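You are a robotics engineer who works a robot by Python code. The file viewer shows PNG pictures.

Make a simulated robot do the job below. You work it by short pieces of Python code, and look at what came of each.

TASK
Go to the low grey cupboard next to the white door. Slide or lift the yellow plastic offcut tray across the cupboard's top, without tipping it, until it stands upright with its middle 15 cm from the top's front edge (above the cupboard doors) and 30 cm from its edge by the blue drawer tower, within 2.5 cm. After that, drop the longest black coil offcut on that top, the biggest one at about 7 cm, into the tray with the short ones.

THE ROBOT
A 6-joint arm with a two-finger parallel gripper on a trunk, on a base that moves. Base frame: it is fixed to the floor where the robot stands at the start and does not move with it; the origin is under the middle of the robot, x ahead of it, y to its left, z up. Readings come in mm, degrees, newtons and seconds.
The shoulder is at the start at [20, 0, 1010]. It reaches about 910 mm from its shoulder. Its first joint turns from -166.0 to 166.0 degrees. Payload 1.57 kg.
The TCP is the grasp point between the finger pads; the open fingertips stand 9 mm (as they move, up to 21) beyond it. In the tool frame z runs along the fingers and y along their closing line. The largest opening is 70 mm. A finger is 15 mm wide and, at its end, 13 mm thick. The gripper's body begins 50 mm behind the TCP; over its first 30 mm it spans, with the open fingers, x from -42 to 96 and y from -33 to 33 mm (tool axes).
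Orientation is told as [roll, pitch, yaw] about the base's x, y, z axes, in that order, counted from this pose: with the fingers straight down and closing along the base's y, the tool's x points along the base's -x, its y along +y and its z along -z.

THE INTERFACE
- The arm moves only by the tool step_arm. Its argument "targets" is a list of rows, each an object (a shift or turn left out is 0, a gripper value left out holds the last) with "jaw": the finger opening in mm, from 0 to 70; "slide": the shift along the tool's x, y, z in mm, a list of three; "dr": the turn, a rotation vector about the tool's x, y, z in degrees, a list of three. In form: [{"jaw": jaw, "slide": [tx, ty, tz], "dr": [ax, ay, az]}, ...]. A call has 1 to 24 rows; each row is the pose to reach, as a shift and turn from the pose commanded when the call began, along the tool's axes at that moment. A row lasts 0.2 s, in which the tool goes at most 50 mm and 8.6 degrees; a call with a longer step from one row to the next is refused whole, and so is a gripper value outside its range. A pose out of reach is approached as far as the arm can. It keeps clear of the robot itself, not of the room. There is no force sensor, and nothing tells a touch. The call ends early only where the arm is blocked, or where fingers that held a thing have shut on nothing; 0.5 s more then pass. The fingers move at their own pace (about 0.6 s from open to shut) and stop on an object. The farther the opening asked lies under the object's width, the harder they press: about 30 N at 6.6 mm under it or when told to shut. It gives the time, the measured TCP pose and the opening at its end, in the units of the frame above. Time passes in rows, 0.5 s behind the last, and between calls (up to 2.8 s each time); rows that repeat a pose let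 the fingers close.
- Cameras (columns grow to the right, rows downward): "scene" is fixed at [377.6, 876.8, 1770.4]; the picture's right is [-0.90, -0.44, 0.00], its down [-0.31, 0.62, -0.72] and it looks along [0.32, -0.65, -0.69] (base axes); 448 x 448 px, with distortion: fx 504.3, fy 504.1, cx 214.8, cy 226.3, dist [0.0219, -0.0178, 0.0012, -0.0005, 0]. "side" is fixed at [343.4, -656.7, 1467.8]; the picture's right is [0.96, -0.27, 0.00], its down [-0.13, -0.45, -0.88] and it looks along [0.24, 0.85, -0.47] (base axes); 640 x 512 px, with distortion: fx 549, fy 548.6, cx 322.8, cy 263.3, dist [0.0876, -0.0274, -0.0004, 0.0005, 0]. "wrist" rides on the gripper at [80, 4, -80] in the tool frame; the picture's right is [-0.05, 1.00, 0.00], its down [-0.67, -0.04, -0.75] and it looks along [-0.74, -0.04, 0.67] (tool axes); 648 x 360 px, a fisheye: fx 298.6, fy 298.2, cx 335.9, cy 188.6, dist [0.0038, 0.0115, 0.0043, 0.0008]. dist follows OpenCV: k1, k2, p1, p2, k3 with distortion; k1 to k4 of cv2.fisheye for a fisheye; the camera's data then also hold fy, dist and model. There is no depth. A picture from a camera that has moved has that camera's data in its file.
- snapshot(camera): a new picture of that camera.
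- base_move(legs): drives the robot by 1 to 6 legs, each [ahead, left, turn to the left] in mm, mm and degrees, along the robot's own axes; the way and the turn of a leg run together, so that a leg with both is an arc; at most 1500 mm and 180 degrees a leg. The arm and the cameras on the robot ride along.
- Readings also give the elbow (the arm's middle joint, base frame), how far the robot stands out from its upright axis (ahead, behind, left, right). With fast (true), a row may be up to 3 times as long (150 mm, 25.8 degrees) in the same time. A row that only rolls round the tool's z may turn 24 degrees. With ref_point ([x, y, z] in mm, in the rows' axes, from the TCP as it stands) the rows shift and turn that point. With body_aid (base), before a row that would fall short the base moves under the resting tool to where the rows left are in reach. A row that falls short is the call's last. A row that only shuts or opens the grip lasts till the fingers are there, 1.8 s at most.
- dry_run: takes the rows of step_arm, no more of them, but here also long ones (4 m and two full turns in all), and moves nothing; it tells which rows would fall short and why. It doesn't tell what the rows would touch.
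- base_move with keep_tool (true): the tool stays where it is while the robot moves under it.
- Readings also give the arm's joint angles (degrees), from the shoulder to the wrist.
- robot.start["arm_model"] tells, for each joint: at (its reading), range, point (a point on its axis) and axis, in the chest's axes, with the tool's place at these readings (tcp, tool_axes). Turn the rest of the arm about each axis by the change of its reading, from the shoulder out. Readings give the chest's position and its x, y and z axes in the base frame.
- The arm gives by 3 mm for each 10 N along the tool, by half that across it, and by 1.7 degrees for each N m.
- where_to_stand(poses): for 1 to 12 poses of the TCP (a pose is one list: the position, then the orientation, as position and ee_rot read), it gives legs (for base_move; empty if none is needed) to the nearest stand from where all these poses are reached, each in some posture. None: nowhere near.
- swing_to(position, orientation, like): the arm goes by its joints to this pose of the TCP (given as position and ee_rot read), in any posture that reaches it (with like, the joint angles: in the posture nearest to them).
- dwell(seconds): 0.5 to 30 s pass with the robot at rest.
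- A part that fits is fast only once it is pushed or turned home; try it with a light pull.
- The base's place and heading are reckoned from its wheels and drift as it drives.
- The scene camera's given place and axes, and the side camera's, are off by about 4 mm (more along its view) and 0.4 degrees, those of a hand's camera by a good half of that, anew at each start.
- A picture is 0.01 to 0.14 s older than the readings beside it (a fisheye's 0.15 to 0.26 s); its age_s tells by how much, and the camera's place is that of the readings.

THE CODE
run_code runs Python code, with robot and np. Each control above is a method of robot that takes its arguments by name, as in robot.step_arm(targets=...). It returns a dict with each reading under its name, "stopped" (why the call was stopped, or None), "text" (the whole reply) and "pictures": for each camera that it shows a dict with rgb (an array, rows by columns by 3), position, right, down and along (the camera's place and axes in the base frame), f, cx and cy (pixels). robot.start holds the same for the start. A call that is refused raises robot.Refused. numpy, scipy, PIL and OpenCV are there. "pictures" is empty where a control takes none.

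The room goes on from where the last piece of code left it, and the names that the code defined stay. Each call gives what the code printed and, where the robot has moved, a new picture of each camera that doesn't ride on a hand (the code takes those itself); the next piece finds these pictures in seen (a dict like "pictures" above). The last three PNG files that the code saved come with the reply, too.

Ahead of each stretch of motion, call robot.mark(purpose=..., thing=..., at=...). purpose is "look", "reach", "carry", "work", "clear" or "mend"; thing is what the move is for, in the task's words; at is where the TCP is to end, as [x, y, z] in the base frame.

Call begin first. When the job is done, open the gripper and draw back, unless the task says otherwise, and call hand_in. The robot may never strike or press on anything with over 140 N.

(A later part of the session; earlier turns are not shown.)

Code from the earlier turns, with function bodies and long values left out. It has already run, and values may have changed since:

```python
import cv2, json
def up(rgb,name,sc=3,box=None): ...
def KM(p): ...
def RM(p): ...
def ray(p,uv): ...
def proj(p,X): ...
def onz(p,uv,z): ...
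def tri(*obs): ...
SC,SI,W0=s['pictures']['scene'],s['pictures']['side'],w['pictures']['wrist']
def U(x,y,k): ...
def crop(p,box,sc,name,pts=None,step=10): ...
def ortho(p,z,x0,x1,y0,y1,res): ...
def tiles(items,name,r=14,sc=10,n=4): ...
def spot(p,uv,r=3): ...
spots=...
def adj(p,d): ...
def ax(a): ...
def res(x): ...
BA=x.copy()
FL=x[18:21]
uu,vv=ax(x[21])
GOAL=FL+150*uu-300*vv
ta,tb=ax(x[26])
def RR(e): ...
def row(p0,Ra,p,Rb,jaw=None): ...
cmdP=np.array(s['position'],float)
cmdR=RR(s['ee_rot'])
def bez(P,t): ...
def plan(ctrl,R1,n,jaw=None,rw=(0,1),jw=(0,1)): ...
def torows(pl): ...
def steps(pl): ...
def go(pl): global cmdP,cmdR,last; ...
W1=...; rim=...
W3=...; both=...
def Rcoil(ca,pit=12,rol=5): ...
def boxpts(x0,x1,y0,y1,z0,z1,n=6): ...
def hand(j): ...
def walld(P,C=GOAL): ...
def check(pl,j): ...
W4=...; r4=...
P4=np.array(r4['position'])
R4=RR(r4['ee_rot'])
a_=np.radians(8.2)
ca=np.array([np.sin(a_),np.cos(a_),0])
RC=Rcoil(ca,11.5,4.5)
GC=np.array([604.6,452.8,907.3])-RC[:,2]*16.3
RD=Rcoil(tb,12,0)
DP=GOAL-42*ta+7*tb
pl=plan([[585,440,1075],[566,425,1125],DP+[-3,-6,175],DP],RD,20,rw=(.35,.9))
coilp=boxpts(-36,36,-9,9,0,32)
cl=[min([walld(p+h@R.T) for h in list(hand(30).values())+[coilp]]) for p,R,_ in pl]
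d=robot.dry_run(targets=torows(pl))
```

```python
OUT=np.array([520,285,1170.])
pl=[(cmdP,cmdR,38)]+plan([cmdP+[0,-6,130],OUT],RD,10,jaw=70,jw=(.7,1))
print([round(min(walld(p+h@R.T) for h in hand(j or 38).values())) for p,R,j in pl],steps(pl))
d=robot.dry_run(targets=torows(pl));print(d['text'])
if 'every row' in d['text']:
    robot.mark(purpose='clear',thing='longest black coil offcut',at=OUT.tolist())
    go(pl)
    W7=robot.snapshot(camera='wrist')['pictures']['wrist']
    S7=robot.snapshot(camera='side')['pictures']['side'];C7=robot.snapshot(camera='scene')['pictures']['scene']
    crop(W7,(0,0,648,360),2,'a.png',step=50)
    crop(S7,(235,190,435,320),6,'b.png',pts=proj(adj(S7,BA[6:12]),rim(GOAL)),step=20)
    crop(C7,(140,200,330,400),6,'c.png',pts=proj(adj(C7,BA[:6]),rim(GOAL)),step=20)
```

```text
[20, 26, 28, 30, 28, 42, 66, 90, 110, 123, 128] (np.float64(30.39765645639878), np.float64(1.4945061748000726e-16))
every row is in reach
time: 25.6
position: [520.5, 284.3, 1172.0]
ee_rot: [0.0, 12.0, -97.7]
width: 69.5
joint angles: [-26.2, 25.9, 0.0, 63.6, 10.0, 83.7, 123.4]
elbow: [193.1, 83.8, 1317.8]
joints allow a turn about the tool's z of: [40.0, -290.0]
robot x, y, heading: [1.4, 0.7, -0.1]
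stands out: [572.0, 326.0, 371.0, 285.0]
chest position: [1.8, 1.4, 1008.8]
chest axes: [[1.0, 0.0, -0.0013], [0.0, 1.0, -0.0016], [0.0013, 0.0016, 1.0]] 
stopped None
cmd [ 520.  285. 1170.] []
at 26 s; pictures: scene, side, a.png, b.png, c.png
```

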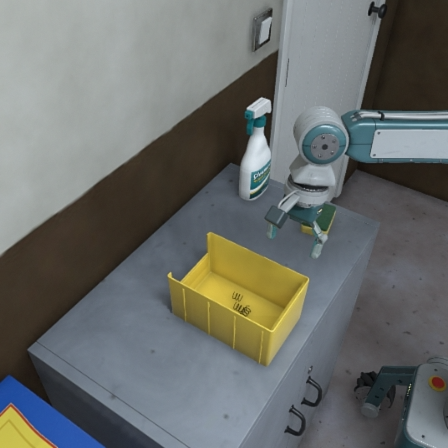

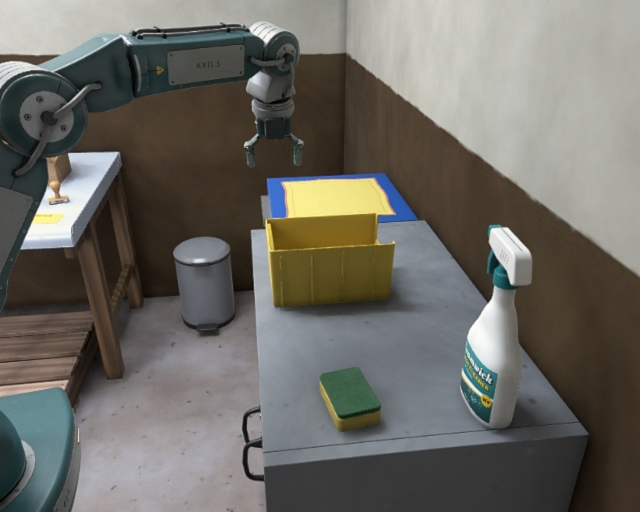

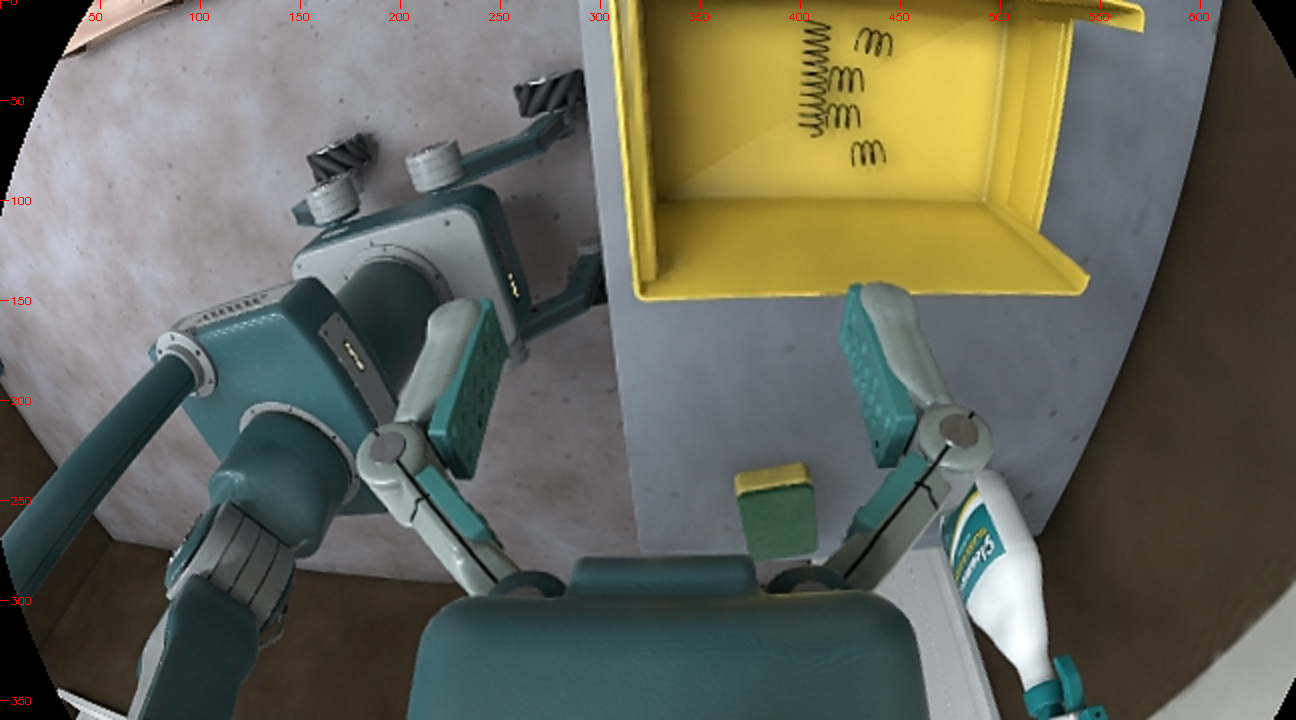

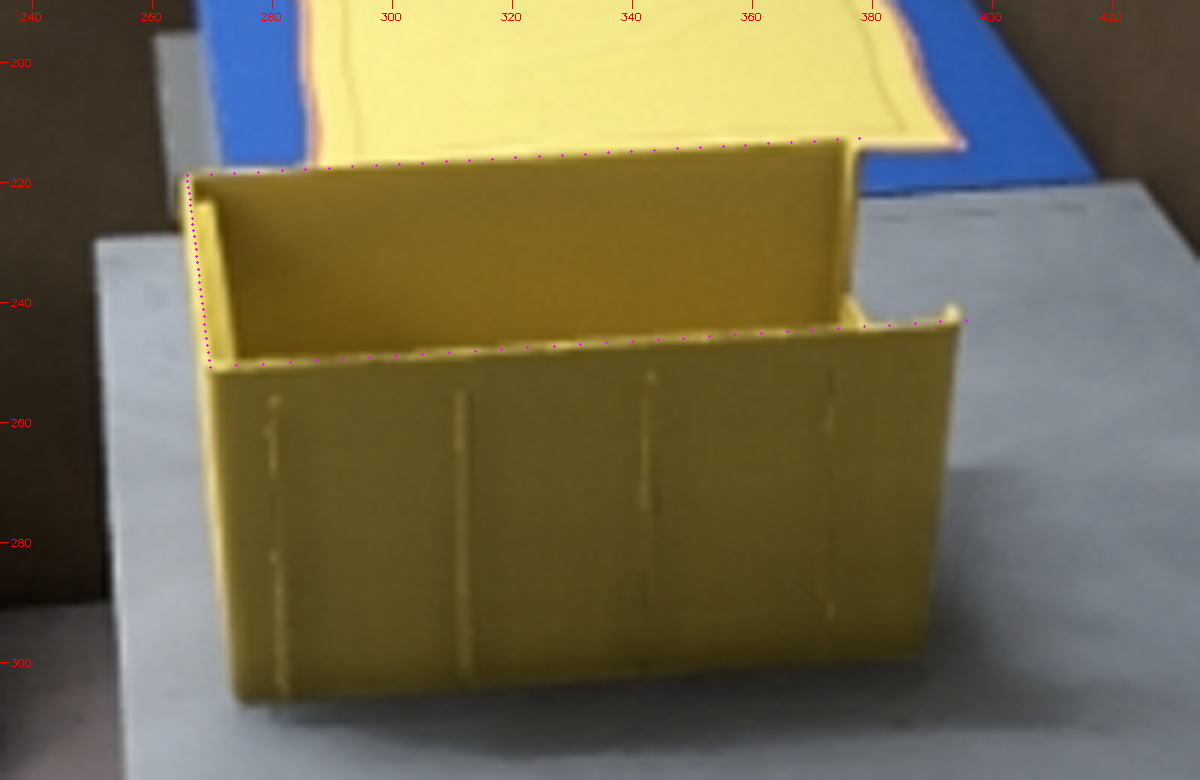

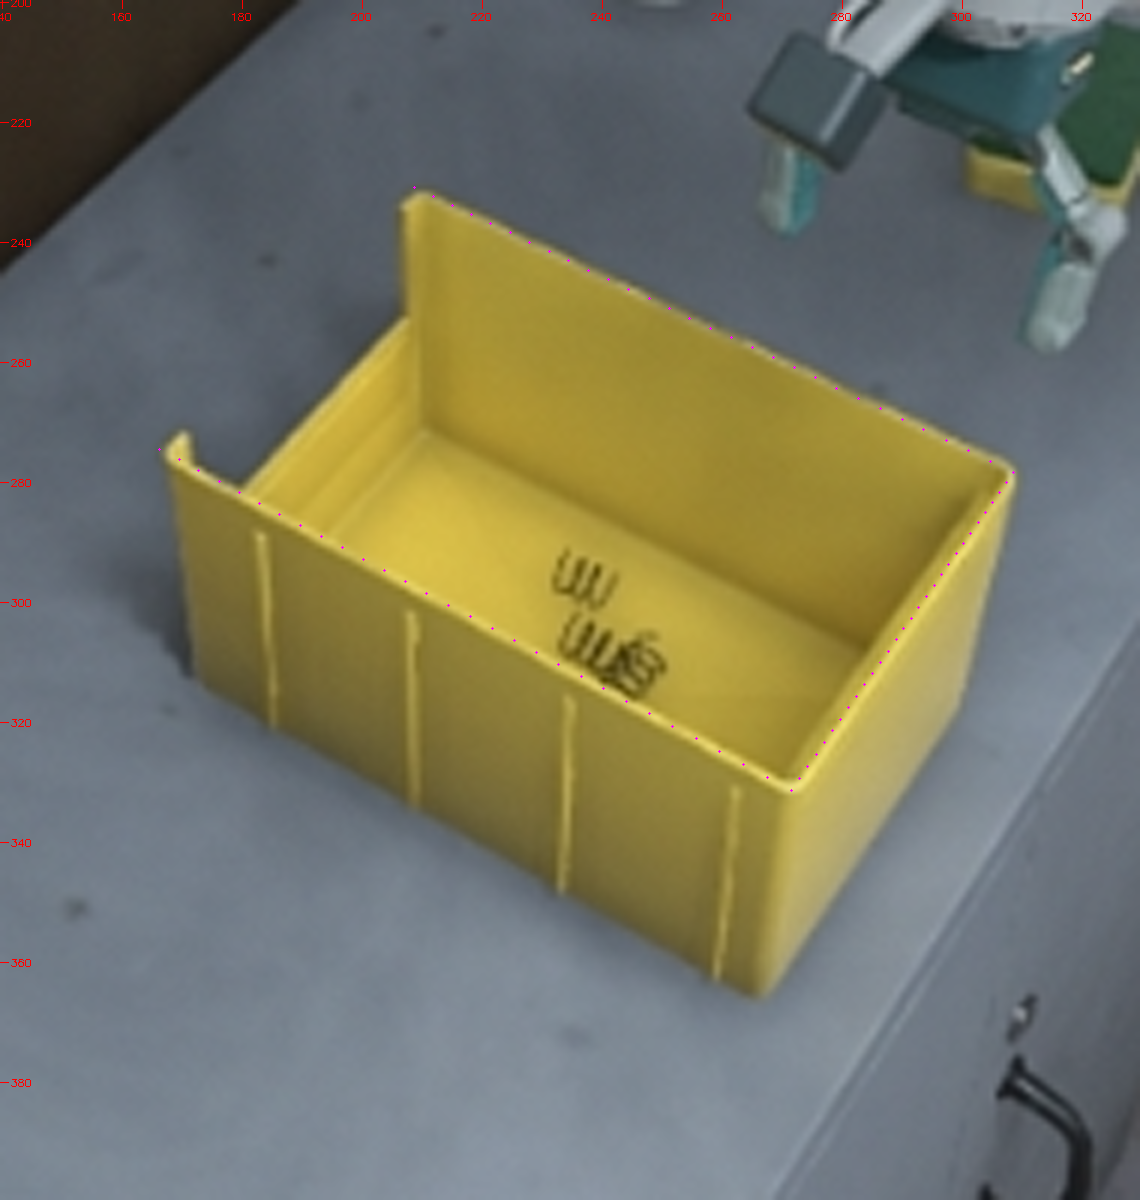

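```python
cs=[tri((C7,a),(S7,b))[0] for a,b in[((271.5,331.3),(265.5,218.5)),((309,278),(269.5,251.5)),((166.5,275),(377.5,212.5)),((209,230.7),(395,243.3))]]
M=np.mean(cs,0);print(np.array(cs),M)
def dl(p,a,b):
    a,b=onz(p,a,899)[:2],onz(p,b,899)[:2];d=(b-a)/np.linalg.norm(b-a);e=M[:2]-a;return round(abs(d[0]*e[1]-d[1]*e[0]),1)
print('front',dl(W7,U(581,0,2),U(639,549,2)),dl(S7,U(502,460,2),U(528,934,2)),dl(W4,U(263,0,2),U(447,585,2)))
print('tower edge',dl(C7,U(82,1049,3),U(492,1343,3)),dl(S7,U(502,460,2),U(849,440,2)),dl(W3,U(977,446,2),U(1240,143,2)))
```

```text
[[ 514.8  371.3 1022.3]
 [ 494.9  223.8 1021. ]
 [ 746.7  340.3 1021.7]
 [ 726.9  193.9 1021.6]] [ 620.83  282.33 1021.65]
front 153.6 150.8 153.3
tower edge 302.8 294.9 324.7
at 26 s; pictures: none, as the robot has not moved
```

```python
e=np.linspace(FL,FL+BA[22]*uu,60);e[:,2]=899
im=W3['rgb'].copy()
for q in(U(977,446,2),U(1240,143,2)):cv2.circle(im,tuple(np.round(q).astype(int).tolist()),2,(0,255,0),1)
crop(im,(440,0,648,240),4,'a.png',pts=proj(W3,e),step=20)
```

```text
at 26 s; pictures: a.png
```

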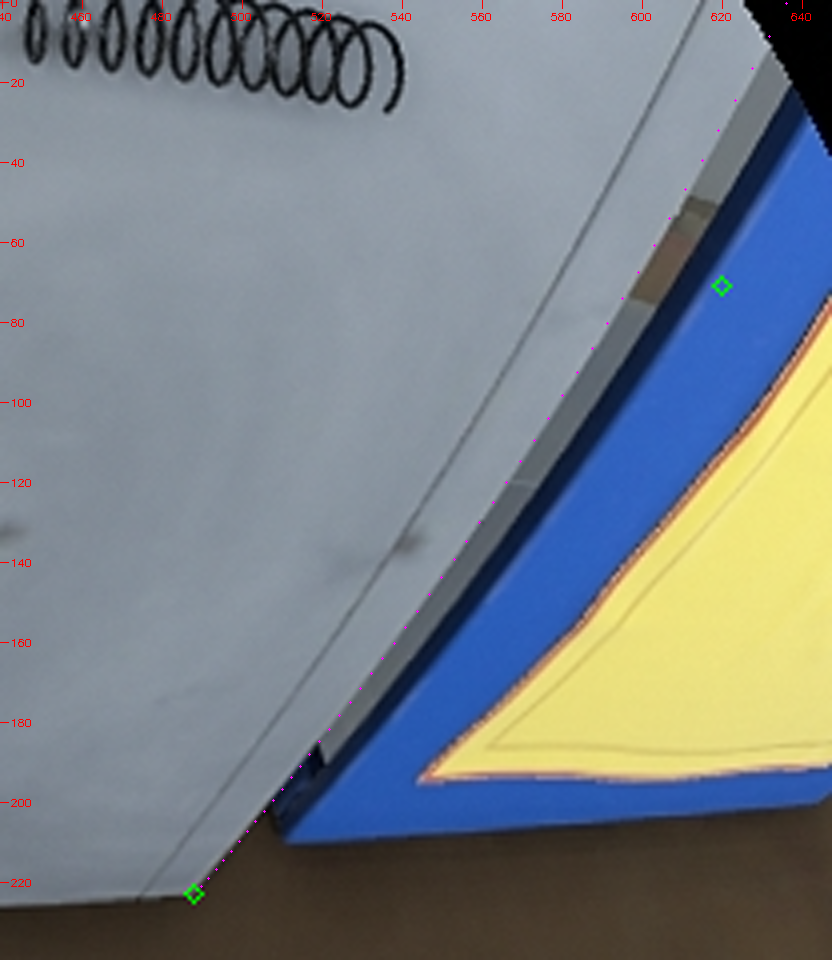

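Request:
hand_in()

```text
Handed in.
```

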